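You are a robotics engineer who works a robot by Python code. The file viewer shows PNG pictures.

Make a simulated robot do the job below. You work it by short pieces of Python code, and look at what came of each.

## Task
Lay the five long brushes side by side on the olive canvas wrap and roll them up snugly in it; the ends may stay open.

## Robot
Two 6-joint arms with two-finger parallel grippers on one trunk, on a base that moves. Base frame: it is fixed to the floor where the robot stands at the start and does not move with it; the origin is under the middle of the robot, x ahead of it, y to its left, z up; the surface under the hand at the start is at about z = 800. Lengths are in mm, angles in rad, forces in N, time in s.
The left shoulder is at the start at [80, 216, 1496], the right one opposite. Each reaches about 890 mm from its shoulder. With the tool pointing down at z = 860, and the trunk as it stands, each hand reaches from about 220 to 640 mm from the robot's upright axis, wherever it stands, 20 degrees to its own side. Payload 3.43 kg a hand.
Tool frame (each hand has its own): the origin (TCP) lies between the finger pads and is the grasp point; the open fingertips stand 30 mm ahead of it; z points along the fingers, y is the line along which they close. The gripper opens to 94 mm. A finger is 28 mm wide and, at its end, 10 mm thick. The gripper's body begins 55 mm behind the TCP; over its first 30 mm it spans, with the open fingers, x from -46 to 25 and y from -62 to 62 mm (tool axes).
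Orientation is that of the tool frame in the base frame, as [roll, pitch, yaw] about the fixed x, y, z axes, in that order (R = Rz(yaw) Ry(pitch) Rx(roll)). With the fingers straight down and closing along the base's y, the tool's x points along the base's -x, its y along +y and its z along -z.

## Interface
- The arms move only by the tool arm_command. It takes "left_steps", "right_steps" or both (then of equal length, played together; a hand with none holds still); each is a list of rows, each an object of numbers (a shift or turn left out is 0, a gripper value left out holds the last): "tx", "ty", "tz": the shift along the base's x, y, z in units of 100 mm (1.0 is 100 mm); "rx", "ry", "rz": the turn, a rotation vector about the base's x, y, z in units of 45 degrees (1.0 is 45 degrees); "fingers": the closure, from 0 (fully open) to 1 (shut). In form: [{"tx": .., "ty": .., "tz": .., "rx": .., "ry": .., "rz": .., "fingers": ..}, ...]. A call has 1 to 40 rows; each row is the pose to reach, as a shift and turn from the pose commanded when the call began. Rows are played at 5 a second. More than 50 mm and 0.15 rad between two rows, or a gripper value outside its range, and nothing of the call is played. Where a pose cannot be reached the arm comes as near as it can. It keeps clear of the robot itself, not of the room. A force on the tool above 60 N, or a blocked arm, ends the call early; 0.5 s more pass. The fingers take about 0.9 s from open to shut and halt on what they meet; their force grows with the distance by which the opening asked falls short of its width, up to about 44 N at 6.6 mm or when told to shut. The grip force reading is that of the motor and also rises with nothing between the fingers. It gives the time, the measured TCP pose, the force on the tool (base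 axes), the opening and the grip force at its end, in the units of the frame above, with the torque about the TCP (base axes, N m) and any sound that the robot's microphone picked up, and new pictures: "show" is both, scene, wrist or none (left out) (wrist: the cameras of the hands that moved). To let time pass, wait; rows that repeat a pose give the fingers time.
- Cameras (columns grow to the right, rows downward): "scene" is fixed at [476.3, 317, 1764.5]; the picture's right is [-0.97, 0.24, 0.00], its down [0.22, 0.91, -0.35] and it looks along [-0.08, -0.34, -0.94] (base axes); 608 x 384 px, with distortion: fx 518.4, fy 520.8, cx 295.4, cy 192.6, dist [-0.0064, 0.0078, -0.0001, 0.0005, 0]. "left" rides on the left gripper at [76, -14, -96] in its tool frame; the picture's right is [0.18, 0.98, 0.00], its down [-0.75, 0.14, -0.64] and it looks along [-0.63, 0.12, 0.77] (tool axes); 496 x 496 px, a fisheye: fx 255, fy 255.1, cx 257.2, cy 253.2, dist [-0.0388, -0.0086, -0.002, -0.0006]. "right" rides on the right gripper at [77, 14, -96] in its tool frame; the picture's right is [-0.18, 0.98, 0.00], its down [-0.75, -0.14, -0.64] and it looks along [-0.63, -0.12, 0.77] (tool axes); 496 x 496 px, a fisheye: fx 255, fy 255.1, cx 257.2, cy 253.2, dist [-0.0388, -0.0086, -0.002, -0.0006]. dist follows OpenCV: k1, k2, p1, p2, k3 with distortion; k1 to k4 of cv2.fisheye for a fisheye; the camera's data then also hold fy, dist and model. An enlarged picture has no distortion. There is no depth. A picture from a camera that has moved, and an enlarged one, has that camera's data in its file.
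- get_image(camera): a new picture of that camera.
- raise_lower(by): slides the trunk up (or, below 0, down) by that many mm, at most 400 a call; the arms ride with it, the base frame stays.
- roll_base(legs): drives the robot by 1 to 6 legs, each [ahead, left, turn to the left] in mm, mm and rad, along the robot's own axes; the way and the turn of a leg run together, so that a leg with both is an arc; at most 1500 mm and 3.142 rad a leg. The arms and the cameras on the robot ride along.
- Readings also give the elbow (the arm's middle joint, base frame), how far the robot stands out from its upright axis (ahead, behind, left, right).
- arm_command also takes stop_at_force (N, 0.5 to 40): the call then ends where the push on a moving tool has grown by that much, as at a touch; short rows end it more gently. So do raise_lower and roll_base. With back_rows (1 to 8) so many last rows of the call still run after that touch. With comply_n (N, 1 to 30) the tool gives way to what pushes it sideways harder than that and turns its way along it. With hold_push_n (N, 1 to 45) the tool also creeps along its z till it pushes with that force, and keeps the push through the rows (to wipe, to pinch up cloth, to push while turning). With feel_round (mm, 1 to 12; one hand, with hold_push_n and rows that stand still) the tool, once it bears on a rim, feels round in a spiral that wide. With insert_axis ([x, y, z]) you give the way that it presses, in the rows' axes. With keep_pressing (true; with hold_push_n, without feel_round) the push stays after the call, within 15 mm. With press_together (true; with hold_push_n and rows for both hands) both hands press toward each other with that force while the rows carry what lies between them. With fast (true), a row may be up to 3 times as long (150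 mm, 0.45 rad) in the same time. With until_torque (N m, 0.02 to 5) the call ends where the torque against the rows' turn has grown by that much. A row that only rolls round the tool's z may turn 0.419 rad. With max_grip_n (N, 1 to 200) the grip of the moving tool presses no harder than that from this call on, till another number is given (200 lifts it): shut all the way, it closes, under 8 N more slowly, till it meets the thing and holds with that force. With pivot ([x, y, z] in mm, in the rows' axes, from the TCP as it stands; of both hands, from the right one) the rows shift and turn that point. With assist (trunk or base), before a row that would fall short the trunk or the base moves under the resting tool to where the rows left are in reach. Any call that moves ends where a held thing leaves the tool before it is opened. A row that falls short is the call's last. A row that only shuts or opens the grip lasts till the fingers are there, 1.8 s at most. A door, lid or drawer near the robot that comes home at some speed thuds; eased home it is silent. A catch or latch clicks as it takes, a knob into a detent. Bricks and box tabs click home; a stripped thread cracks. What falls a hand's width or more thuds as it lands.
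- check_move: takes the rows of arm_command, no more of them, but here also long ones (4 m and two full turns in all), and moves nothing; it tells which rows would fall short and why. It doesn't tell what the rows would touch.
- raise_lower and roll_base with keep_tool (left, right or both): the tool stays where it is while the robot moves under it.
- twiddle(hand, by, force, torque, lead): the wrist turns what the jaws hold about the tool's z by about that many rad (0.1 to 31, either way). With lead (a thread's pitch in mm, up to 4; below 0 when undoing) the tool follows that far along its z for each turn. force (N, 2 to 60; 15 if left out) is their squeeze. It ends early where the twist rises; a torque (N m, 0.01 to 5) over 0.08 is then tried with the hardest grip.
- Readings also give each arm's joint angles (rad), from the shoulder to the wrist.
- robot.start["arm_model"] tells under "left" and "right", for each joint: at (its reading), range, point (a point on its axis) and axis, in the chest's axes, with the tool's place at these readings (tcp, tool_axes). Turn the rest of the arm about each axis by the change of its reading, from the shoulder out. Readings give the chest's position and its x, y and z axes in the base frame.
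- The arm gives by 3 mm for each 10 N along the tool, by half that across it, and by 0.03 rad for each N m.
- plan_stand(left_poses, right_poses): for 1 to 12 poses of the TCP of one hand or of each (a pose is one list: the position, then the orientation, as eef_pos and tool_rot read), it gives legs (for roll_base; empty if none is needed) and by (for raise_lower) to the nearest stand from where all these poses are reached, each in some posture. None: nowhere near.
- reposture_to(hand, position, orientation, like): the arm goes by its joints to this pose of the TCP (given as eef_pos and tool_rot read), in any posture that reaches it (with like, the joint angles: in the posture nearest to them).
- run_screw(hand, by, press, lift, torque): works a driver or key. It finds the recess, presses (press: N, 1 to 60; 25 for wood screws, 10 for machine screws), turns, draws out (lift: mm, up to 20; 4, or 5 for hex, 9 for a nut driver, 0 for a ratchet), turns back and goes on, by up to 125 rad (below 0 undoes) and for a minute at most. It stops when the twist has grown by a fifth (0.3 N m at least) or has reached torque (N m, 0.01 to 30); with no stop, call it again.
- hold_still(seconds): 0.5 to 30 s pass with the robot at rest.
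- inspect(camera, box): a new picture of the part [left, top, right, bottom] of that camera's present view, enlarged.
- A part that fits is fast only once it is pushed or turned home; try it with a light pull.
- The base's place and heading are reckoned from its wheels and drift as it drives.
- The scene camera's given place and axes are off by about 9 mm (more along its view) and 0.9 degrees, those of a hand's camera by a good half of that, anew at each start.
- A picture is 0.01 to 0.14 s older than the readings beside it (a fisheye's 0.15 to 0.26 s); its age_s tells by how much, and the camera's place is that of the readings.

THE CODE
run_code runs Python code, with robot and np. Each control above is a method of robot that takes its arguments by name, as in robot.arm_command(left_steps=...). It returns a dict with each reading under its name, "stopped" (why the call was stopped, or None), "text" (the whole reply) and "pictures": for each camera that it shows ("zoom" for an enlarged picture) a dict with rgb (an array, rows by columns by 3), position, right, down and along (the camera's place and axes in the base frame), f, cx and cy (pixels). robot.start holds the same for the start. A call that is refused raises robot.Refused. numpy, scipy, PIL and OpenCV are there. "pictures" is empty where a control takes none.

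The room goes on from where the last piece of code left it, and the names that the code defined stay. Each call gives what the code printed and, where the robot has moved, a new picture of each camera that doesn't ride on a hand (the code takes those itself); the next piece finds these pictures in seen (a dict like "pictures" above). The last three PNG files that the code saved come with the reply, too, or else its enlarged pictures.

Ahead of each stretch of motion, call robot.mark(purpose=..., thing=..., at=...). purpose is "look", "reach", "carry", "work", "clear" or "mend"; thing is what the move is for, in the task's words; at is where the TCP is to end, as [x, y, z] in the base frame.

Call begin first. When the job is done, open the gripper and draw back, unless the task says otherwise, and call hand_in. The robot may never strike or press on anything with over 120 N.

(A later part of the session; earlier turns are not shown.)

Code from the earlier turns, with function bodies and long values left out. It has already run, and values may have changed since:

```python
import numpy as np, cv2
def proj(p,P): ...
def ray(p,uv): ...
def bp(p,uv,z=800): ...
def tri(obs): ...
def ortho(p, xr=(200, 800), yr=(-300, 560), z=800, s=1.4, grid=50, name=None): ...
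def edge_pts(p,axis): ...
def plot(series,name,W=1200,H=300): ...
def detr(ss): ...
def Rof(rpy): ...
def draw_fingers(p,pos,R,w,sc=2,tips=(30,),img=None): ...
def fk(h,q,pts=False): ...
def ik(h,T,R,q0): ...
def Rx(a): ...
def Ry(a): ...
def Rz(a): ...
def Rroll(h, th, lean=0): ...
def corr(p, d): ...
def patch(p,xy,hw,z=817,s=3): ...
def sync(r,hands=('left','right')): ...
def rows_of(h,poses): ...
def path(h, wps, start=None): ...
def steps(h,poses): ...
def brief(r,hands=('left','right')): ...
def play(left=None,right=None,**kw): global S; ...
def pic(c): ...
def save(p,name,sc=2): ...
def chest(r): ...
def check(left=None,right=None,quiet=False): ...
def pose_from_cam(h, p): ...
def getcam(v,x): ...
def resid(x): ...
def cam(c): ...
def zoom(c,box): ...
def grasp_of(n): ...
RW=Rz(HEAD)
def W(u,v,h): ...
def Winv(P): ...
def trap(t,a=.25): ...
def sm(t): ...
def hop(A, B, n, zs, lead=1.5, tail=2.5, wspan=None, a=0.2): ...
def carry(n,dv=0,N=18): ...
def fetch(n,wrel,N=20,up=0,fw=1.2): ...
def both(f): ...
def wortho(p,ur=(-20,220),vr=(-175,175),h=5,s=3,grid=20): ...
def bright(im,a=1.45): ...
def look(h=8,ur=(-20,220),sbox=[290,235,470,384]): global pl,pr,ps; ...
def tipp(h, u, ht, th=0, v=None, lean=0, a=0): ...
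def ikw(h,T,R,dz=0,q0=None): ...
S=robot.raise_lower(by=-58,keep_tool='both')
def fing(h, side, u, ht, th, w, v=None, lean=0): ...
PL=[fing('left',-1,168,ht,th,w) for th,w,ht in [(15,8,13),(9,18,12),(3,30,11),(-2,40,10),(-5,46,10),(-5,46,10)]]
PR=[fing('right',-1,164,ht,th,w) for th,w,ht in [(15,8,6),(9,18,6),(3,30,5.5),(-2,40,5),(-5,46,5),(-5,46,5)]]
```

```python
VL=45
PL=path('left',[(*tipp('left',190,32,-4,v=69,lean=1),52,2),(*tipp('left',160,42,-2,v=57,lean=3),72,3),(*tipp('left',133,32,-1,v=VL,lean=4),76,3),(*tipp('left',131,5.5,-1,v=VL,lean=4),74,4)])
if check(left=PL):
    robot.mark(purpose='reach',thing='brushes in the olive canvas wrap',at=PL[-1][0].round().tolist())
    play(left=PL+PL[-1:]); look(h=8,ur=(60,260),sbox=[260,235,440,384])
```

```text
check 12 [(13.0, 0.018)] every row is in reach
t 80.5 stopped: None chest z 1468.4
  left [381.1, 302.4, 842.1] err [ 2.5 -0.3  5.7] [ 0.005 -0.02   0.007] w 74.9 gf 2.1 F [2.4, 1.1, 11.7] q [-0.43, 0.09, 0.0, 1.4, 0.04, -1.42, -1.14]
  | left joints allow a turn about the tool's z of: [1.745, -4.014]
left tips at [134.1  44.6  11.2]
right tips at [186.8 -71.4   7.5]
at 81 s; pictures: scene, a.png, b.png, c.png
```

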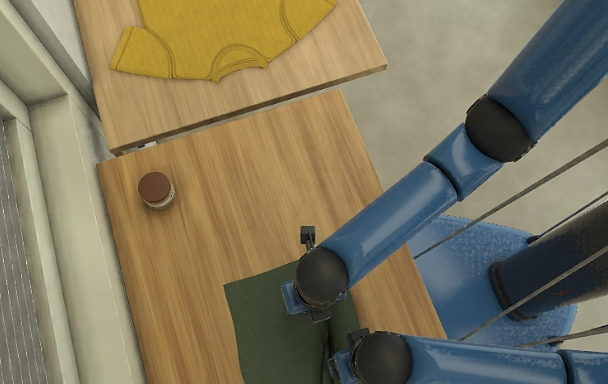

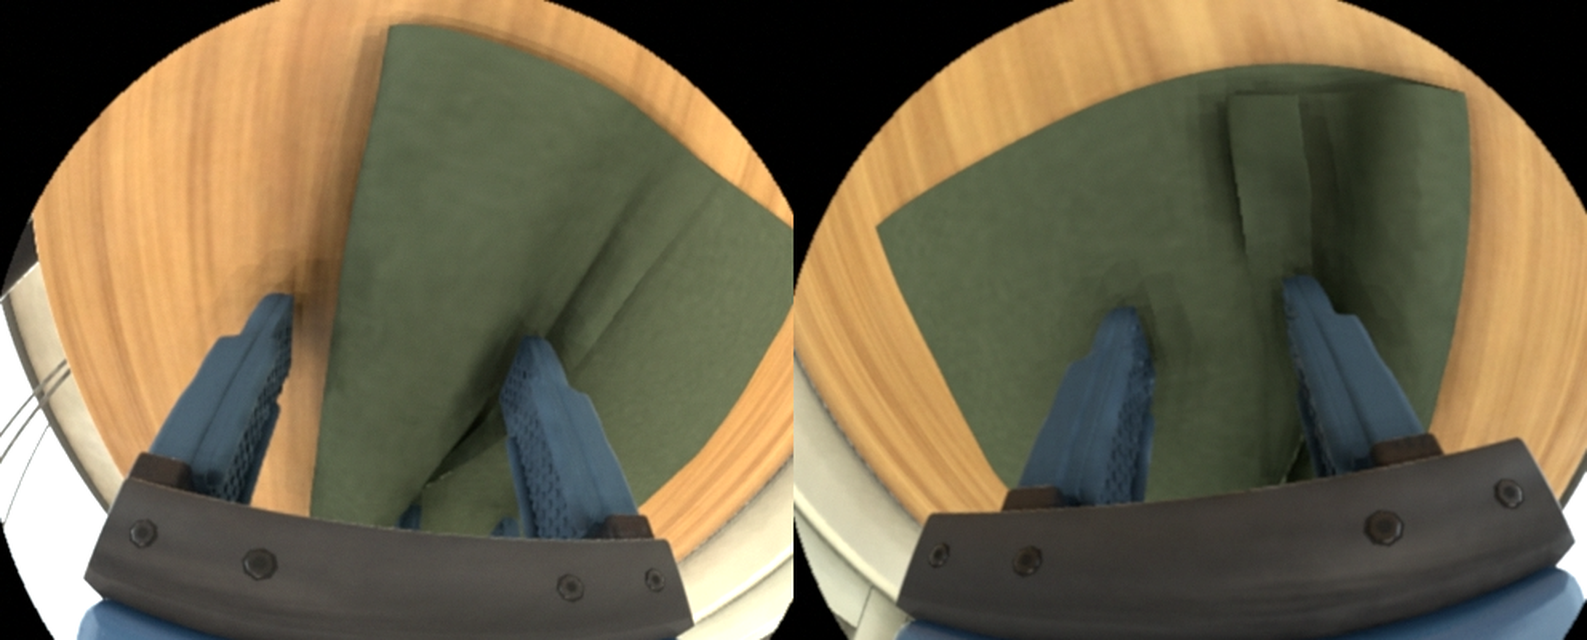

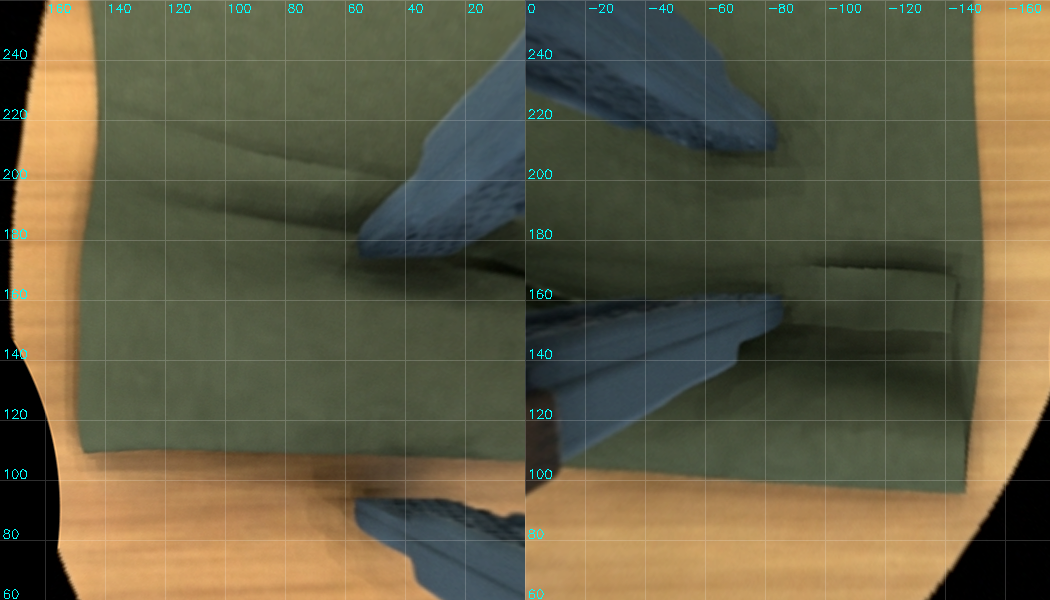

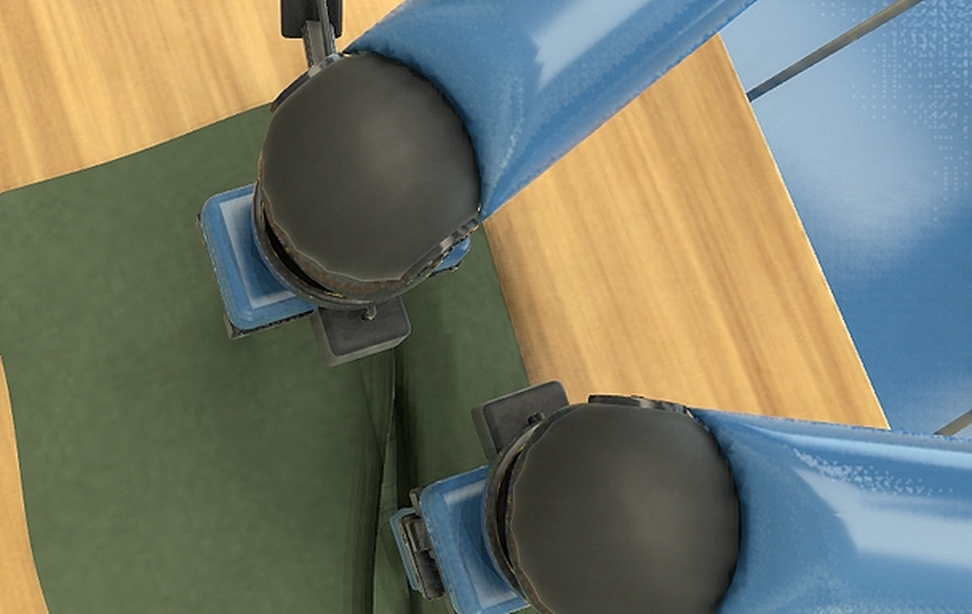

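```python
def enh(im):
    g=im.astype(float); m=(g[...,1]>g[...,0])&(g[...,1]>g[...,2]+5)
    lo,hi=np.percentile(g[...,1][m],[1,99.5]) if m.sum()>100 else (0,255)
    return np.clip((g-lo*.8)/(hi-lo*.8)*215,0,255).astype(np.uint8)
save(enh(zoom('left',[230,60,460,290])['rgb']),'a.png',2)
save(enh(zoom('scene',[295,315,375,384])['rgb']),'b.png',2)
```

```text
at 81 s; pictures: a.png, b.png
```

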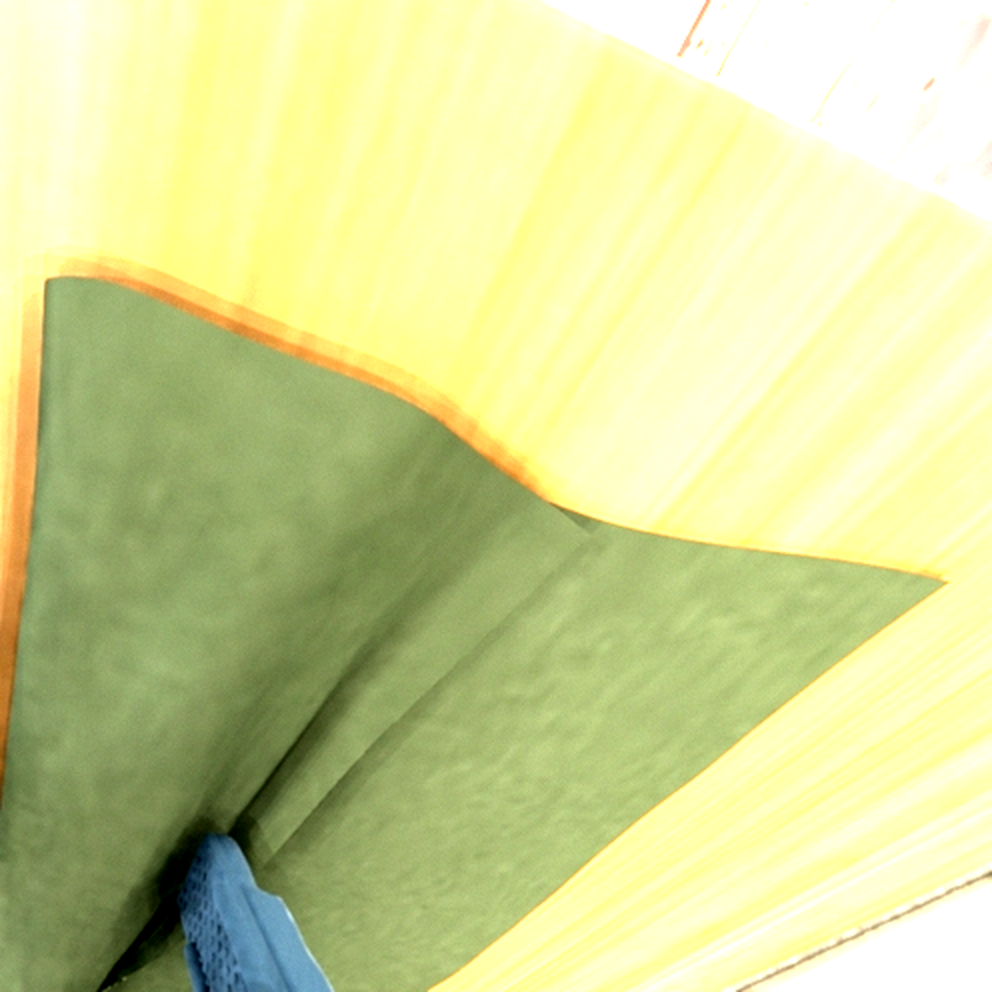

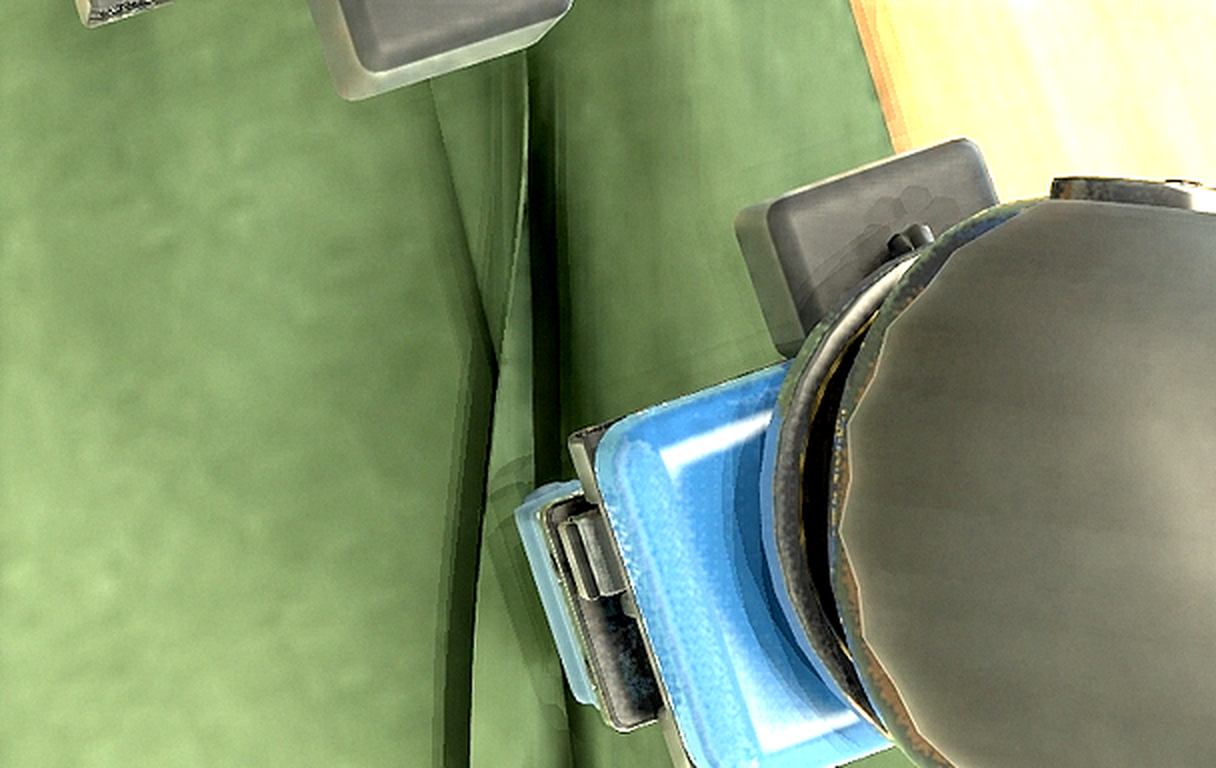

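```python
PL=path('left',[(*tipp('left',134,17,-1,v=VL,lean=4),76,2),(*tipp('left',141,14,-1,v=VL,lean=4),88,2),(*tipp('left',141,4.5,-1,v=VL,lean=4),88,2)])
if check(left=PL):
    robot.mark(purpose='mend',thing='brushes in the olive canvas wrap',at=PL[-1][0].round().tolist())
    play(left=PL+PL[-1:]); look(h=8,ur=(60,260),sbox=[260,235,440,384])
```

```text
check 6 [(6.1, 0.0)] every row is in reach
t 82.2 stopped: None chest z 1468.3
  left [388.5, 303.9, 833.8] err [-0.1  0.4 -1.6] [ 0.001 -0.     0.006] w 87.9 gf 0.1 F [-0.1, -0.1, 0.7] q [-0.42, 0.12, 0.0, 1.34, 0.06, -1.41, -1.16]
  | left joints allow a turn about the tool's z of: [1.745, -4.014]
left tips at [141.   45.4   2.9]
right tips at [187.  -71.3   7.6]
at 82 s; pictures: scene, a.png, b.png, c.png
```

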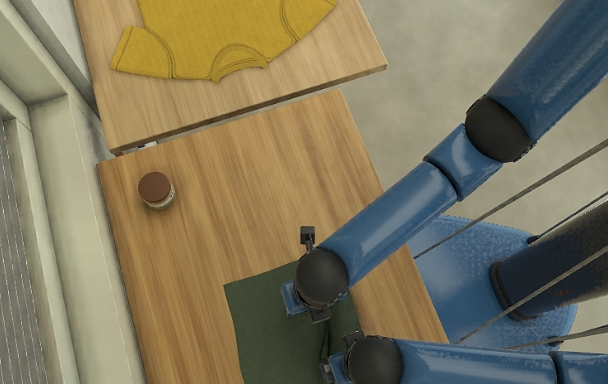

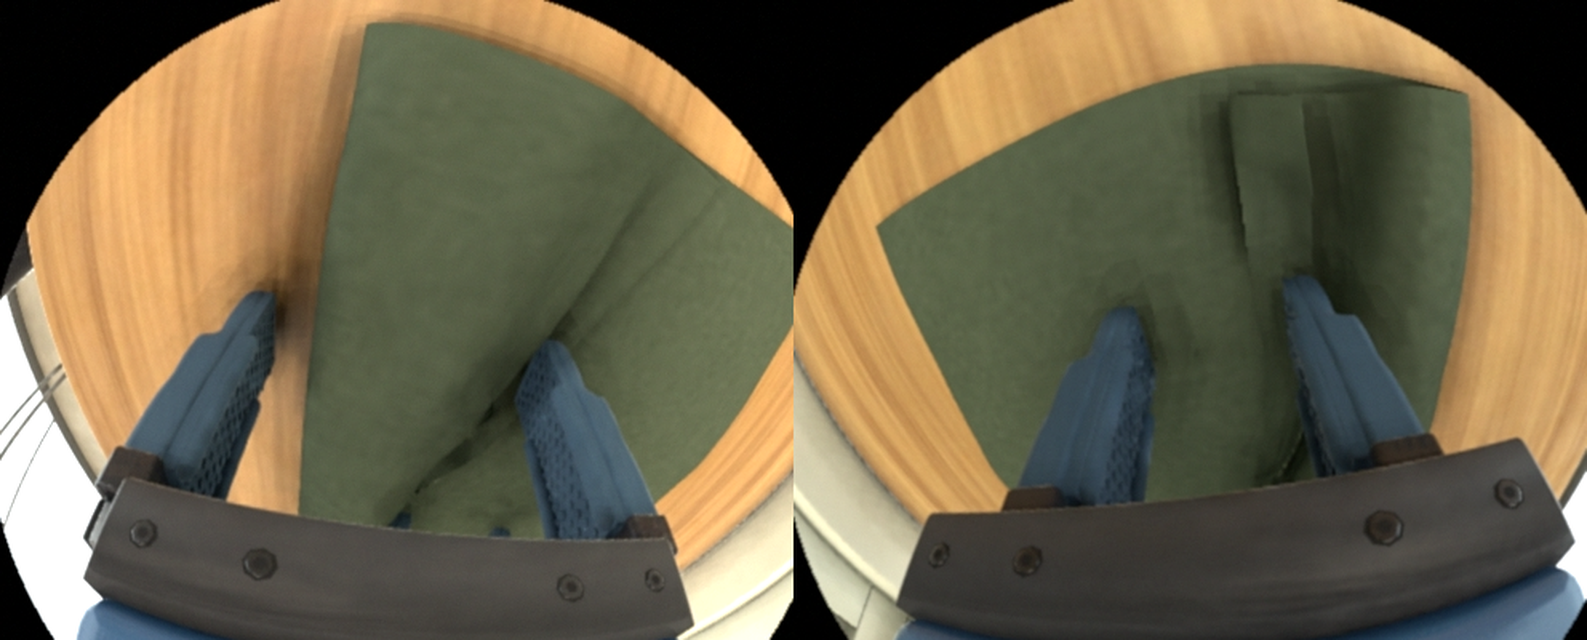

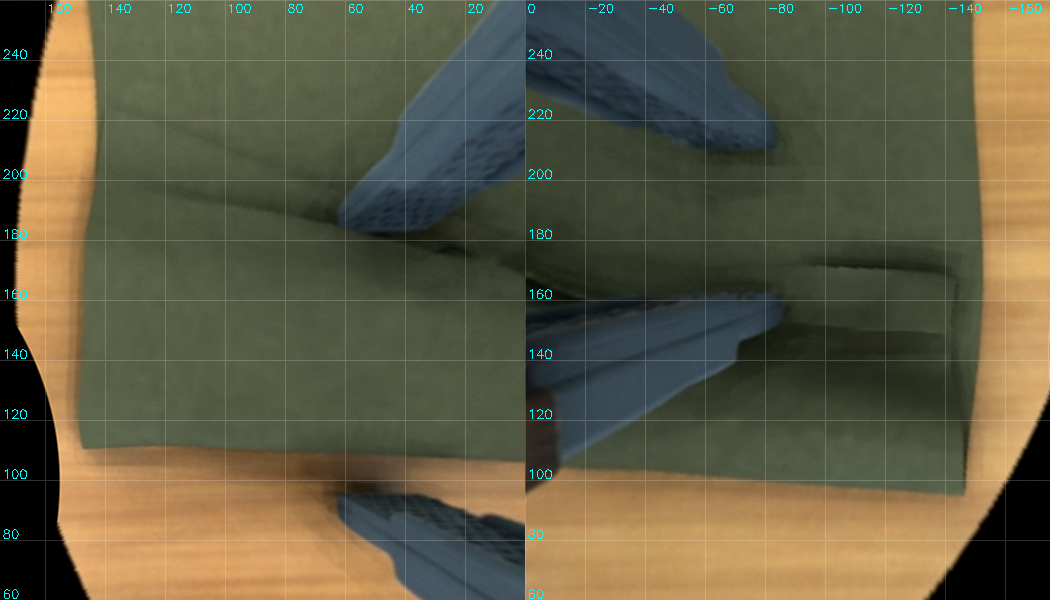

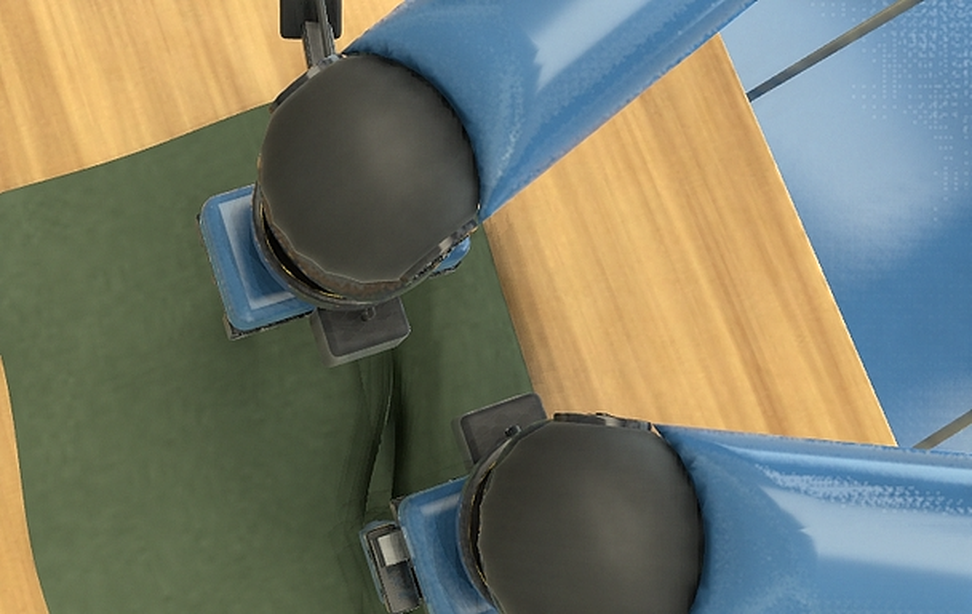

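```python
PL=[(*tipp('left',u,5.5,-1,v=VL,lean=4),w) for u,w in [(140,78),(139,68),(138,58),(137,48),(136,38),(135,28),(135,20),(135,20)]]
if check(left=PL):
    robot.mark(purpose='work',thing='brushes in the olive canvas wrap',at=PL[-1][0].round().tolist())
    play(left=PL,max_grip_n=12); look(h=12,ur=(60,260),sbox=[260,235,440,384])
```

```text
check 8 [(1.4, 0.0)] every row is in reach
t 85.8 stopped: None chest z 1468.3
  left [380.0, 304.3, 835.5] err [-2.6  1.3 -0.9] [ 0.003 -0.002  0.006] w 49.1 gf 8.0 F [-1.0, -0.6, 0.4] q [-0.43, 0.1, 0.0, 1.36, 0.05, -1.42, -1.15]
  | left joints allow a turn about the tool's z of: [1.745, -4.014]
left tips at [132.6  46.5   4.6]
right tips at [187.  -71.2   7.6]
at 86 s; pictures: scene, a.png, b.png, c.png
```

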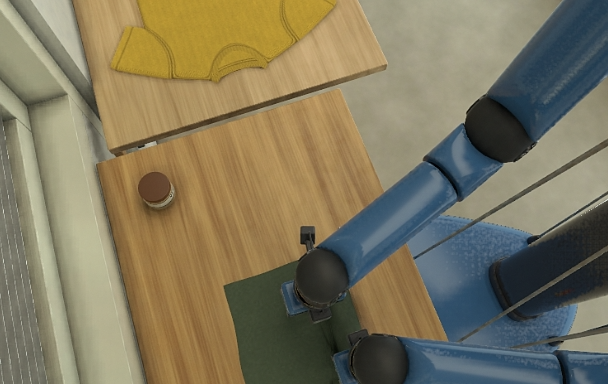

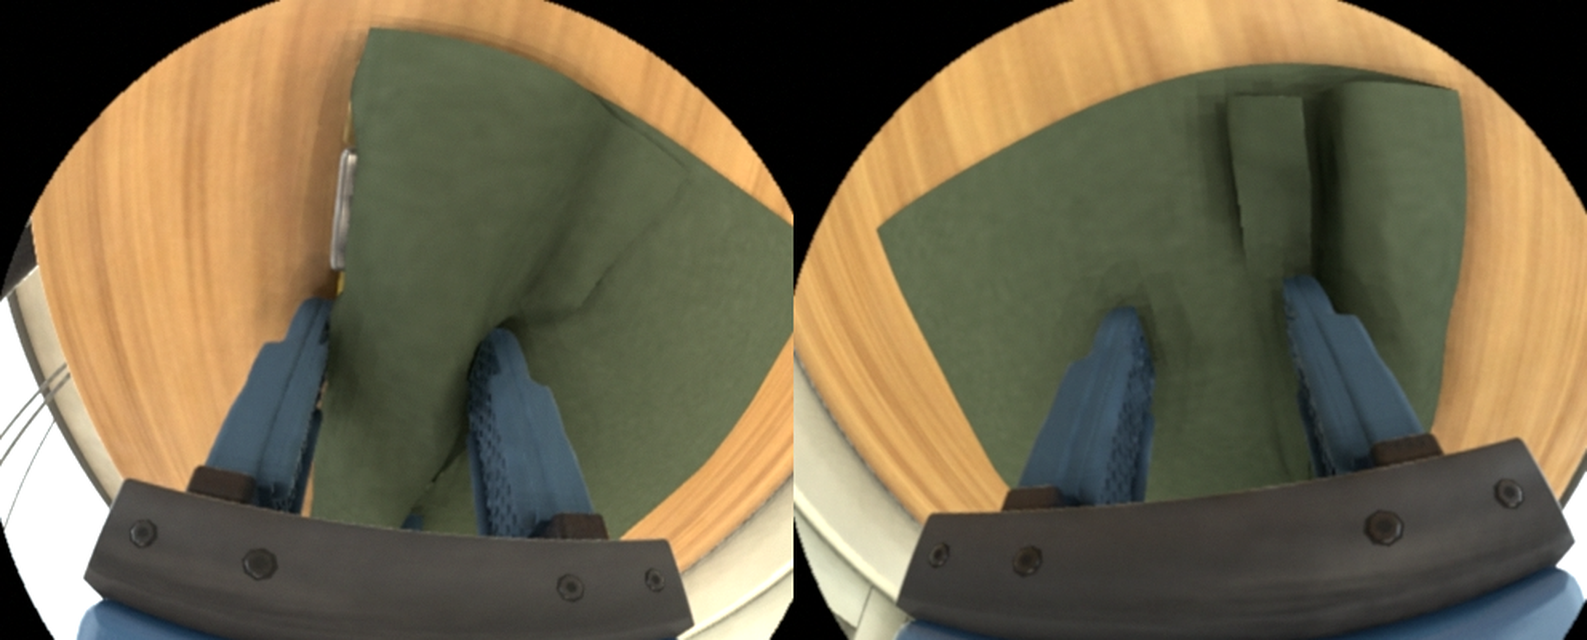

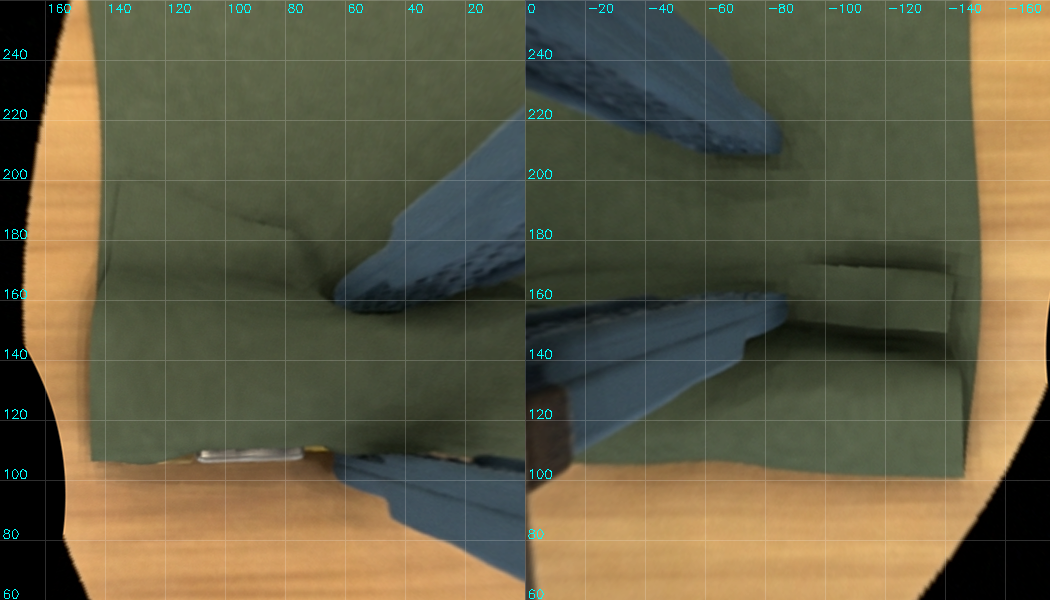

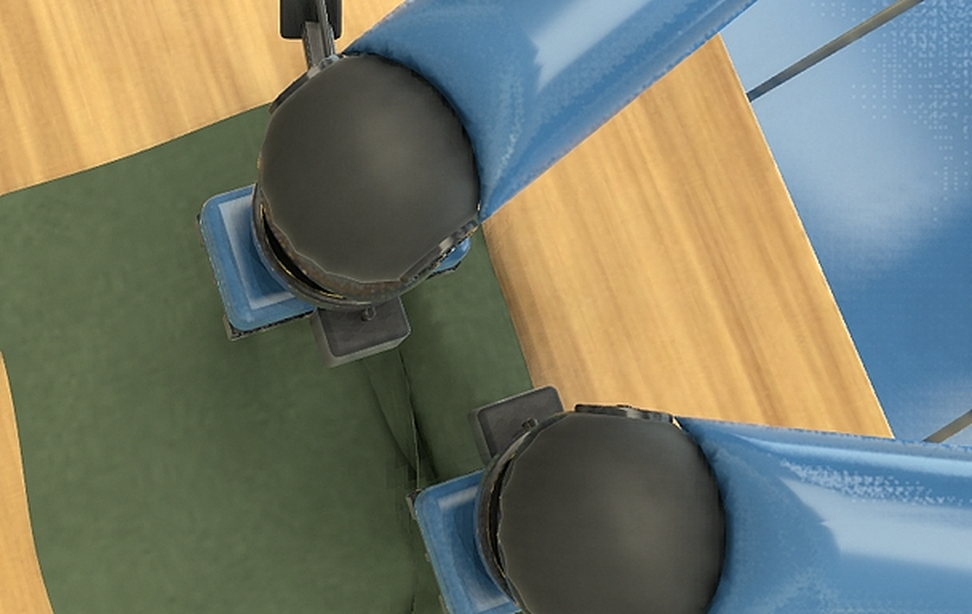

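```python
save(bright(zoom('left',[160,10,300,200])['rgb'],1.6),'a.png',2)
save(bright(zoom('left',[170,170,260,320])['rgb'],1.8),'b.png',2)
save(bright(zoom('scene',[340,300,400,384])['rgb'],1.6),'c.png',2)
```

```text
at 92 s; pictures: a.png, b.png, c.png
```

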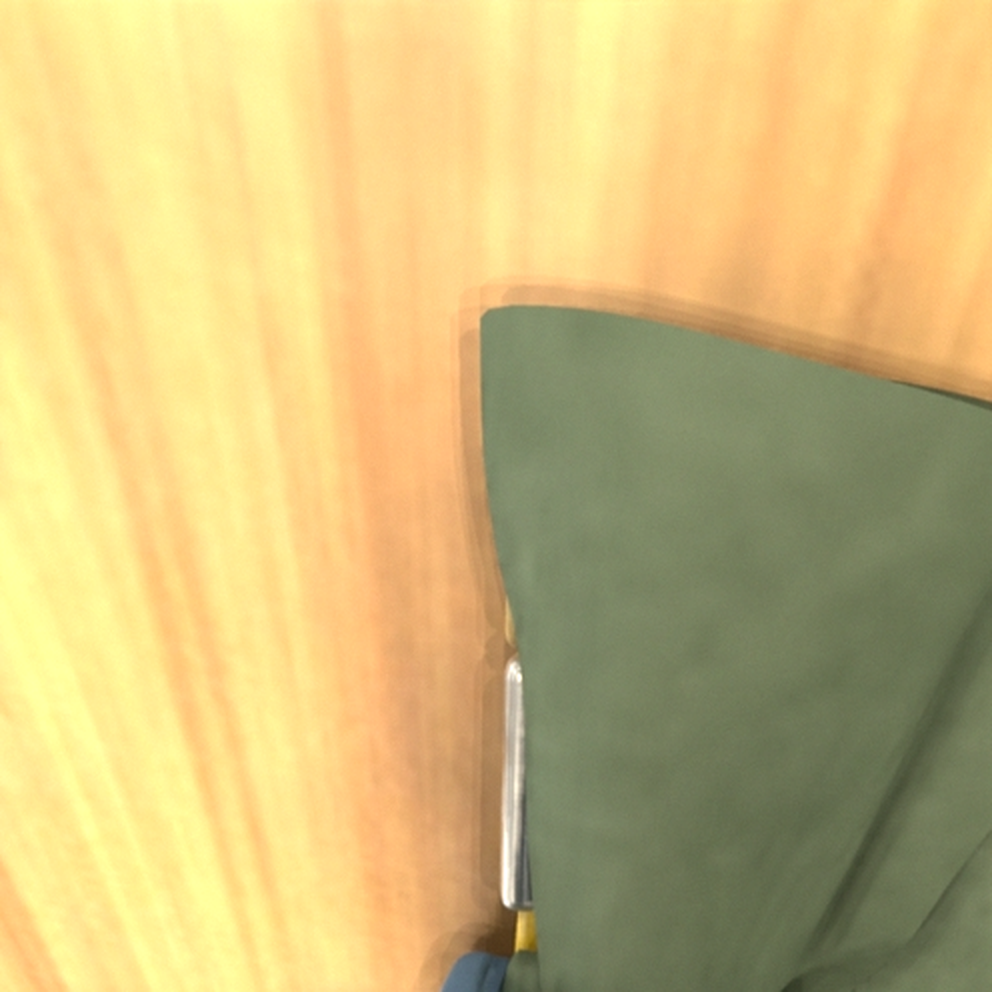

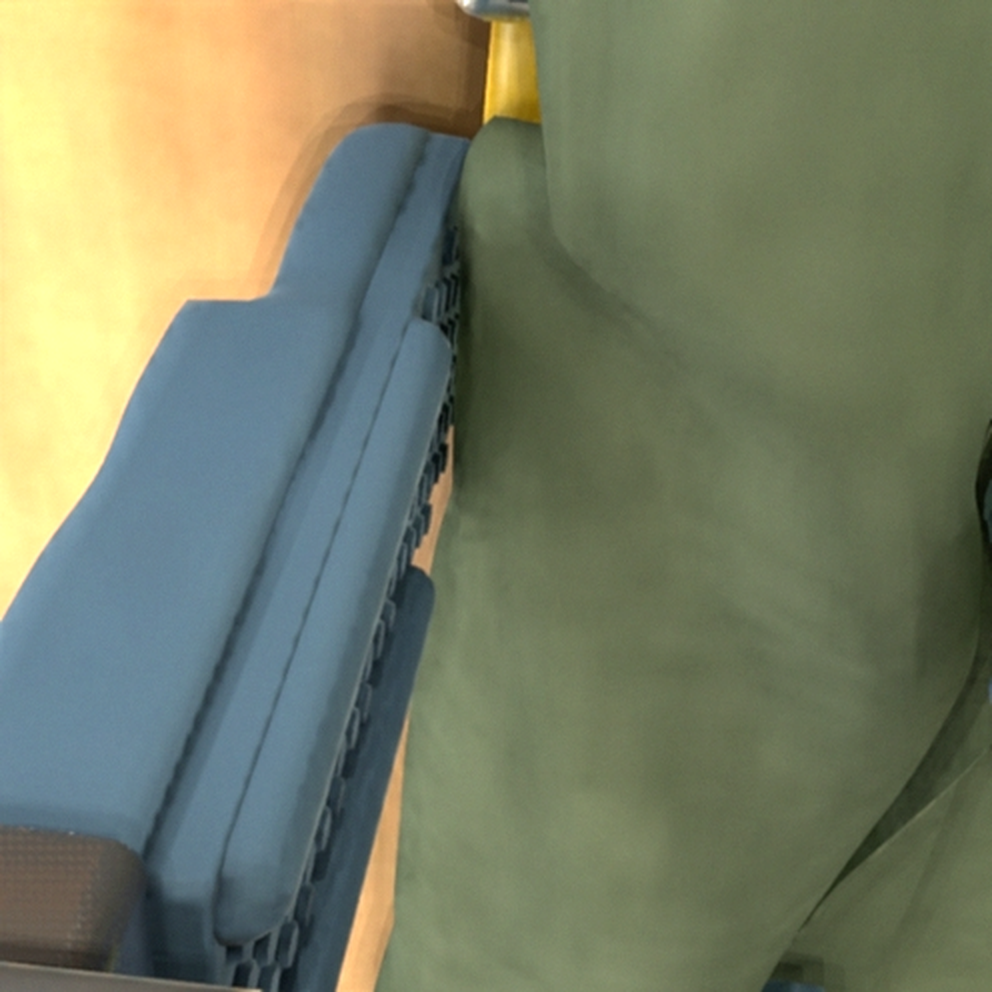

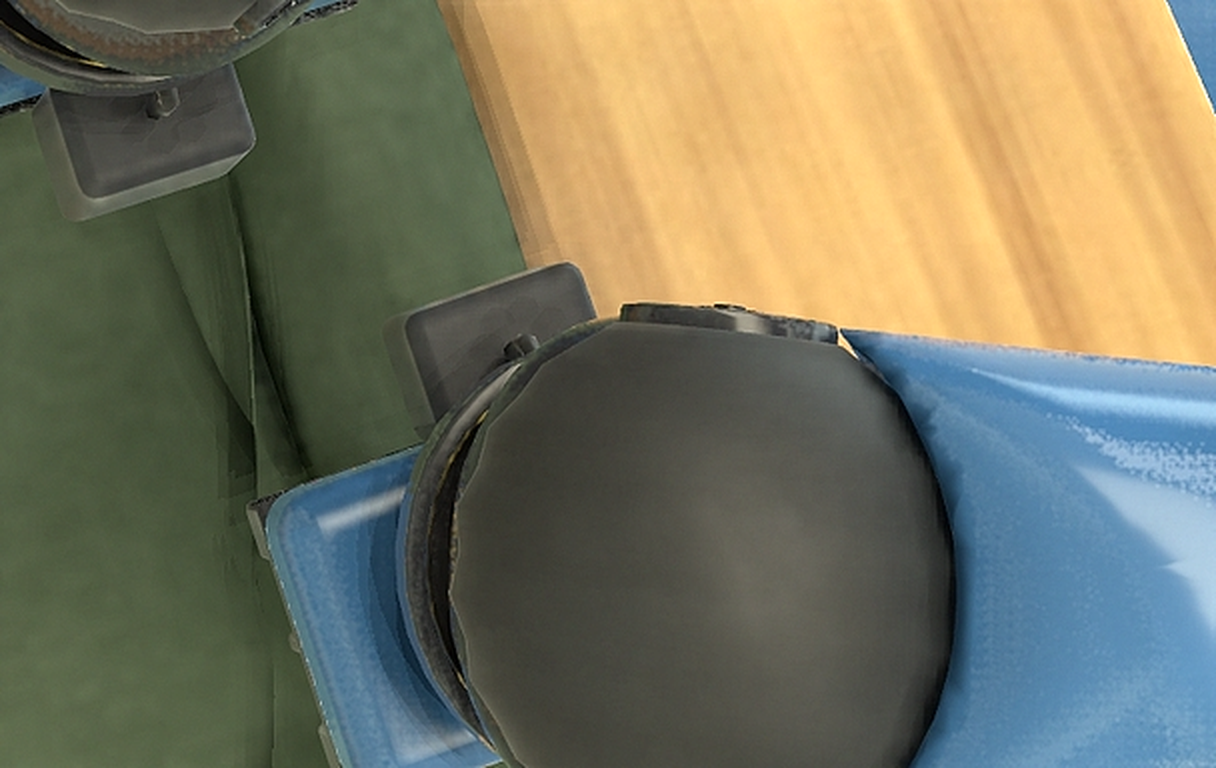

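```python
PL=[(*tipp('left',u,5.5,-1,v=VL,lean=4),w) for u,w in [(133,56),(131,64),(129,70),(129,70),(129,70)]]
if check(left=PL):
    robot.mark(purpose='mend',thing='yellow brush in the olive canvas wrap',at=PL[-1][0].round().tolist())
    play(left=PL); look(h=12,ur=(60,260),sbox=[260,235,440,384])
    save(bright(zoom('left',[150,30,300,260])['rgb'],1.6),'c.png',2)
```

```text
check 5 [(2.0, 0.0)] every row is in reach
t 96.8 stopped: None chest z 1468.3
  left [375.0, 303.1, 834.5] err [-1.6  0.5 -1.9] [ 0.    -0.004  0.006] w 69.6 gf 0.1 F [1.2, 0.3, 0.2] q [-0.43, 0.08, 0.0, 1.38, 0.05, -1.42, -1.14]
  | left joints allow a turn about the tool's z of: [1.745, -4.014]
left tips at [127.6  45.6   3.6]
right tips at [187.  -71.3   7.5]
at 97 s; pictures: scene, a.png, b.png, c.png
```

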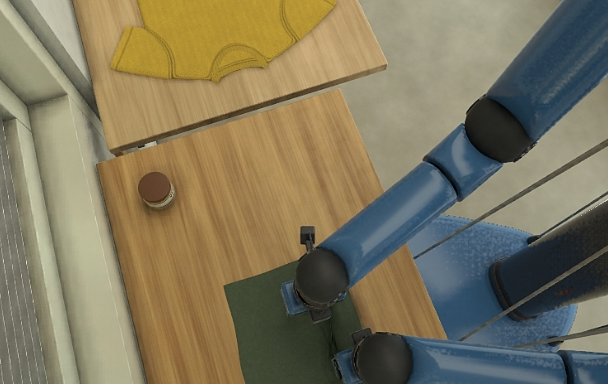

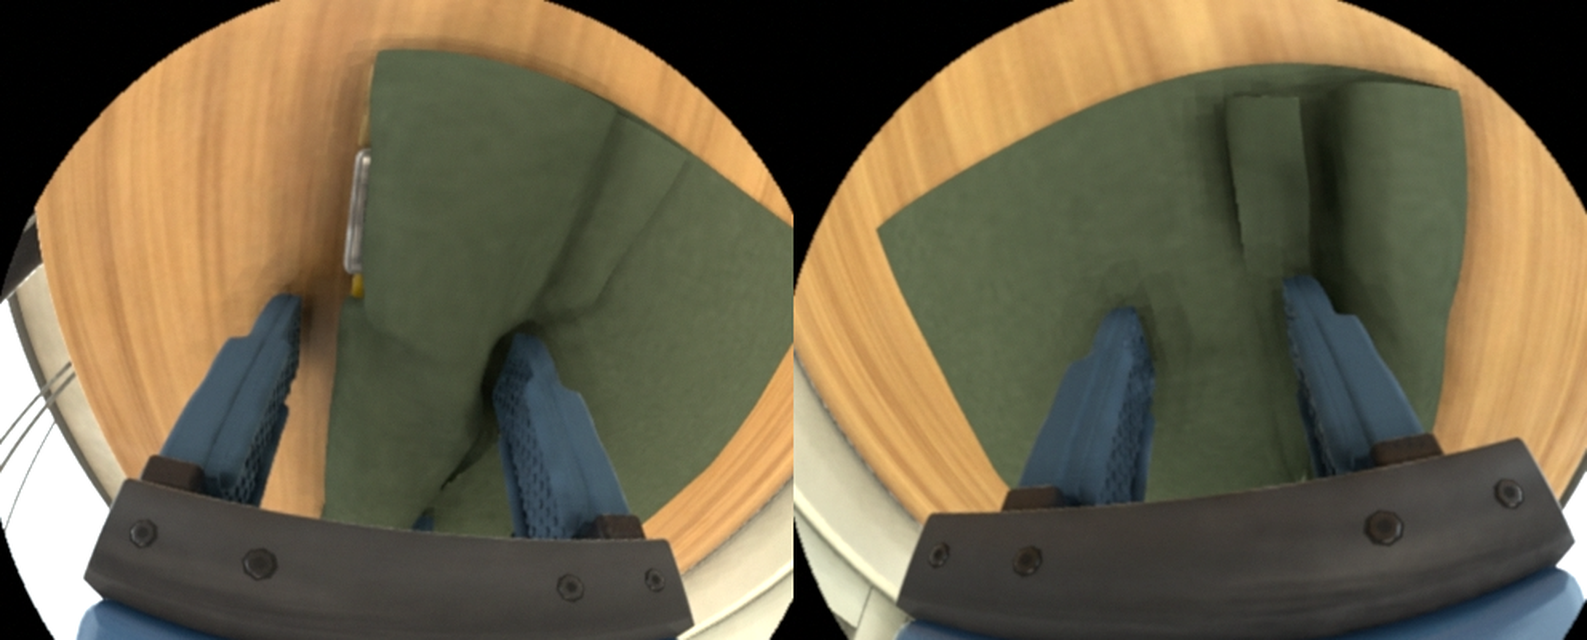

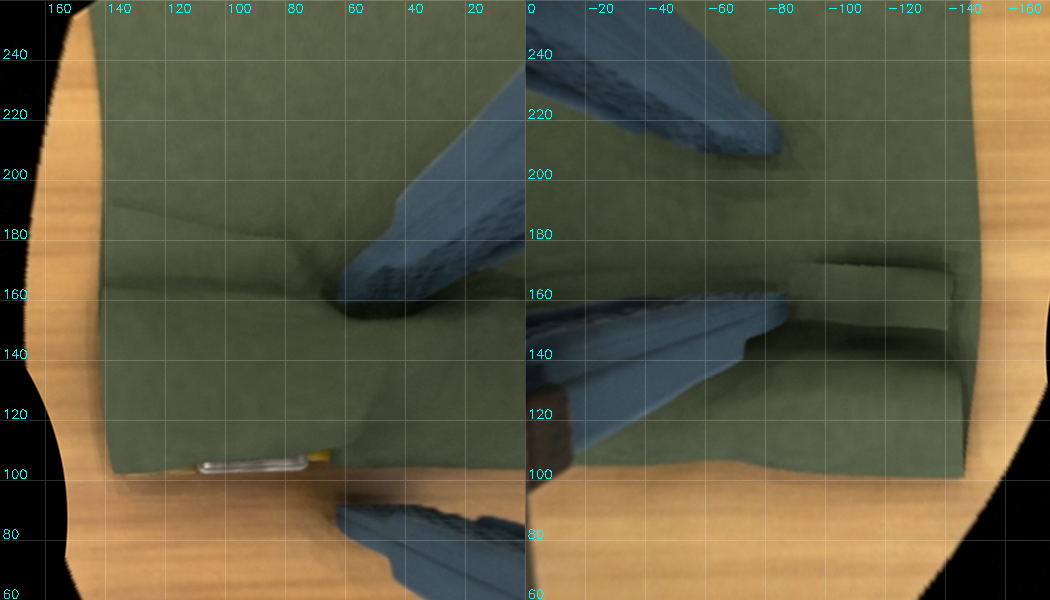

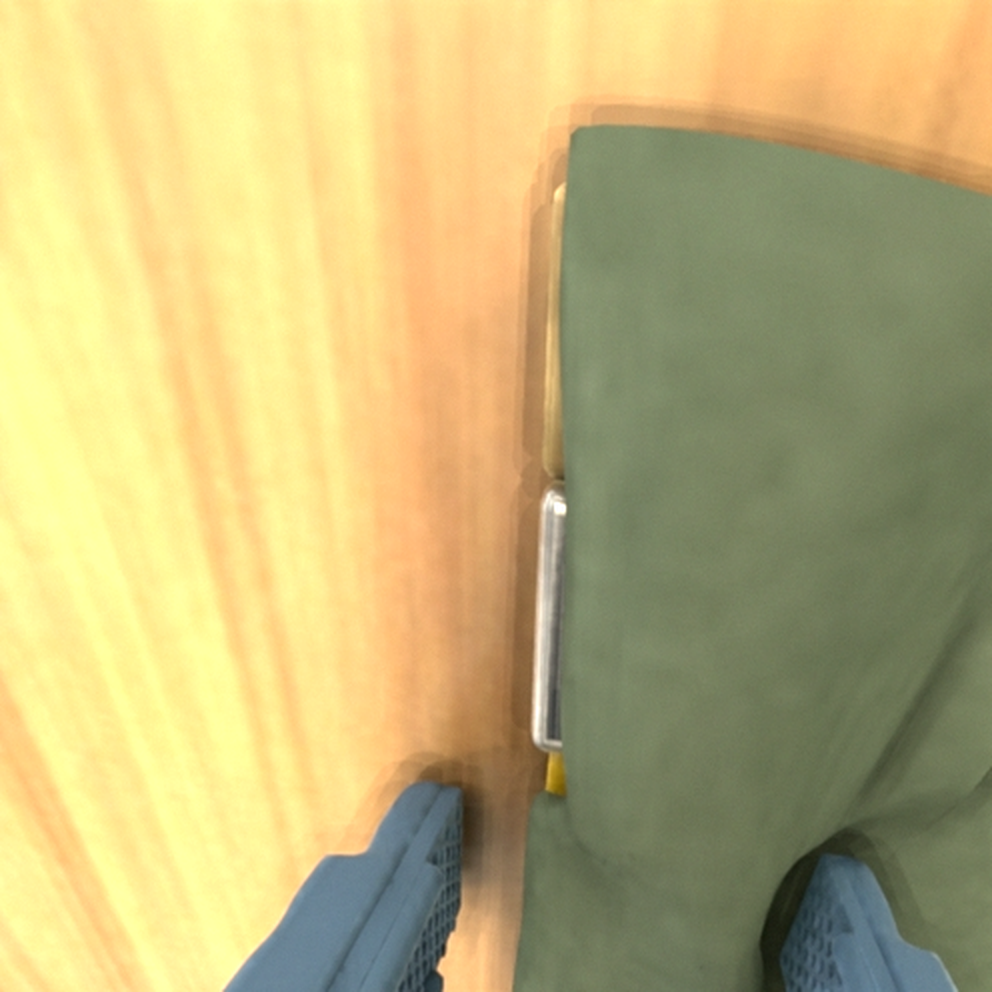

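```python
PL=path('left',[(*tipp('left',130,40,0,v=55,lean=9),72,3),(*tipp('left',130,46,0,v=110,lean=29),72,4),(*tipp('left',128,36,0,v=150,lean=46),72,4)])
if check(left=PL):
    robot.mark(purpose='look',thing='yellow brush in the olive canvas wrap',at=PL[-1][0].round().tolist())
    play(left=PL+PL[-1:])
    pl=cam('left'); save(bright(pl['rgb']),'a.png',2)
    c=proj(pl,W(132,135,12)); print(c)
    zl=zoom('left',[int(c[0]-75),int(c[1]-65),int(c[0]+75),int(c[1]+85)]); save(bright(zl['rgb'],1.7)[::-1,::-1],'b.png',2)
```

```text
check 11 [(19.4, 0.102)] every row is in reach
t 99.7 stopped: None chest z 1468.3
  left [366.2, 426.6, 858.1] err [-0.6 -0.1  0.3] [-0.006 -0.     0.004] w 71.4 gf 0.0 F [0.9, 0.7, 0.2] q [0.28, 0.07, 0.0, 1.27, 0.77, -1.6, -1.93]
  | left joints allow a turn about the tool's z of: [1.047, -4.887]
[264.12730915 186.75429374]
at 100 s; pictures: scene, a.png, b.png
```

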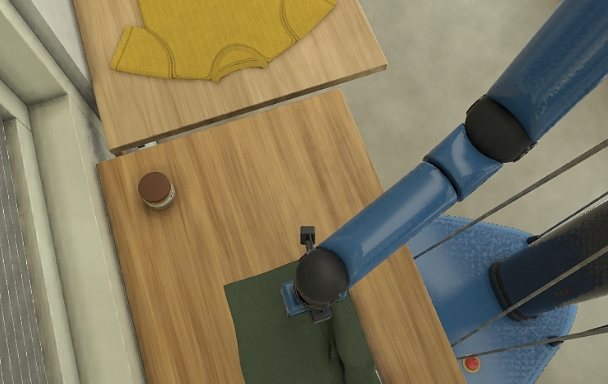

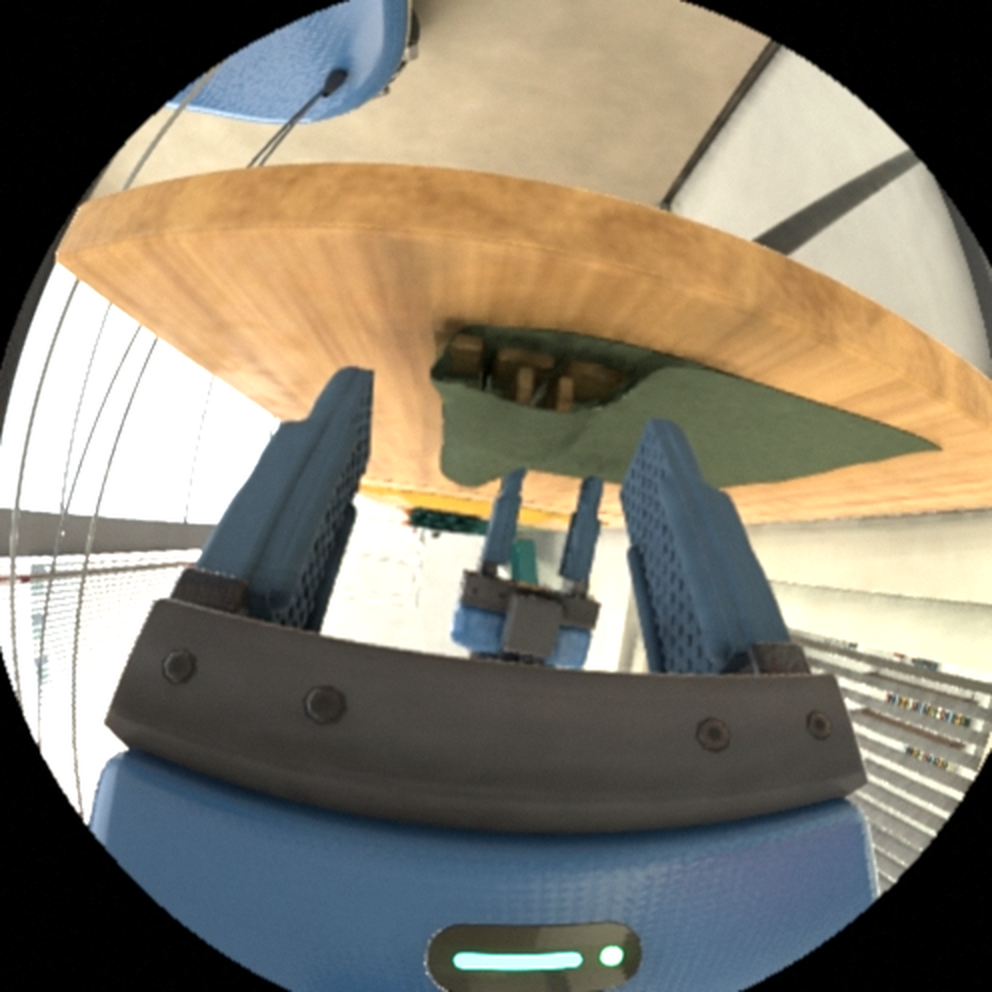

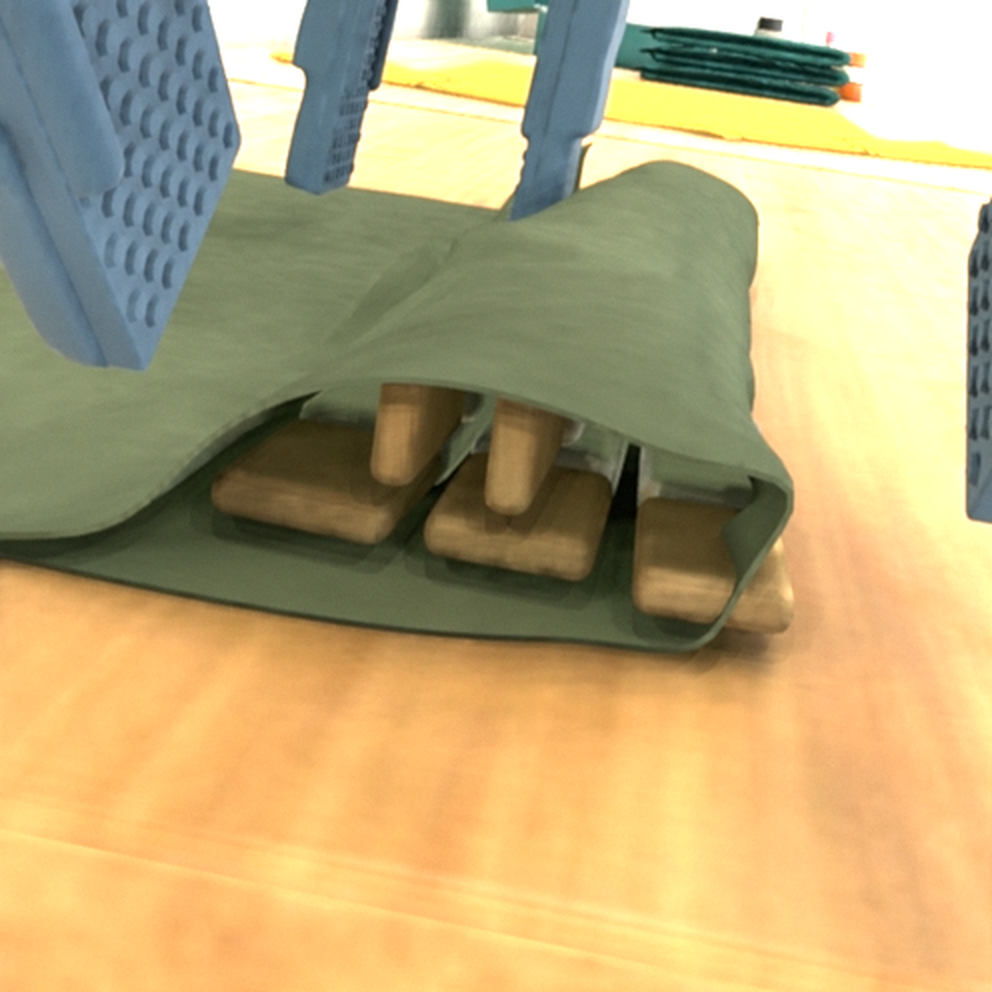

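```python
def bpv(p,uv,v):
    w=RW.T@ray(p,uv); c=Winv(p['position']); return c+w*(v-c[1])/w[1]
def bph(p,uv,h):
    w=RW.T@ray(p,uv); c=Winv(p['position']); return c+w*(h-c[2])/w[2]
un=lambda a:(495-(a[0]/2-.25),495-(a[1]/2-.25))
for n,a in dict(black_front=(213,497),black_back=(385,525),white_f=(428,535),white_b=(590,562),yel_f=(635,595),yel_b=(793,612),red=(388,465),blue=(508,495)).items():
    print(n,bph(zl,un(a),5.5).round(1),bpv(zl,un(a),130).round(1))
for n,a in dict(bottom_edge=(500,637),corner=(705,648),flapend=(10,535)).items(): print(n,bph(zl,un(a),1).round(1))
print(Winv(zl['position']))
```

```text
black_front [164.  133.9   5.5] [165.3 130.    4. ]
black_back [144.7 132.5   5.5] [145.3 130.    4.5]
white_f [139.8 133.1   5.5] [140.3 130.    4.3]
white_b [122.  132.    5.5] [122.1 130.    4.7]
yel_f [116.6 138.6   5.5] [116.8 130.    2. ]
yel_b [100.3 135.1   5.5] [ 99.8 130.    3.5]
red [149.3 113.1   5.5] [145.8 130.   11.3]
blue [133.7 115.9   5.5] [132.1 130.   10.4]
bottom_edge [129.2 144.5   1. ]
corner [108.7 137.6   1. ]
flapend [182.5 143.3   1. ]
[113.8188709  284.91746015  64.49440331]
at 100 s; pictures: none, as the robot has not moved
```

```python
VL=80
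PL=path('left',[(*tipp('left',130,44,0,v=115,lean=28),78,4),(*tipp('left',132,32,0,v=VL+2,lean=8),80,4),(*tipp('left',133,5.5,0,v=VL,lean=4),80,4)])
PL+=[(*tipp('left',u,5.5,0,v=VL,lean=4),w) for u,w in [(134,72),(135,64),(136,56),(137,48),(138,40),(138,30),(138,30)]]
if check(left=PL):
    robot.mark(purpose='mend',thing='yellow brush in the olive canvas wrap',at=PL[-1][0].round().tolist())
    play(left=PL,max_grip_n=10); look(h=12,ur=(60,260),sbox=[260,235,440,384])
    save(bright(zoom('left',[150,30,380,260])['rgb'],1.6),'c.png',2)
```

```text
check 19 [(14.7, 0.106)] every row is in reach
t 108.7 stopped: None chest z 1468.3
  left [381.9, 339.6, 836.1] err [-1.6  1.4 -0.3] [-0.002  0.005  0.002] w 57.4 gf 6.5 F [-0.4, 0.1, -0.9] q [-0.33, 0.09, 0.0, 1.38, 0.07, -1.45, -1.24]
  | left joints allow a turn about the tool's z of: [1.745, -4.189]
left tips at [136.4  81.5   5.2]
right tips at [187.2 -71.4   7.6]
at 112 s; pictures: scene, a.png, b.png, c.png
```

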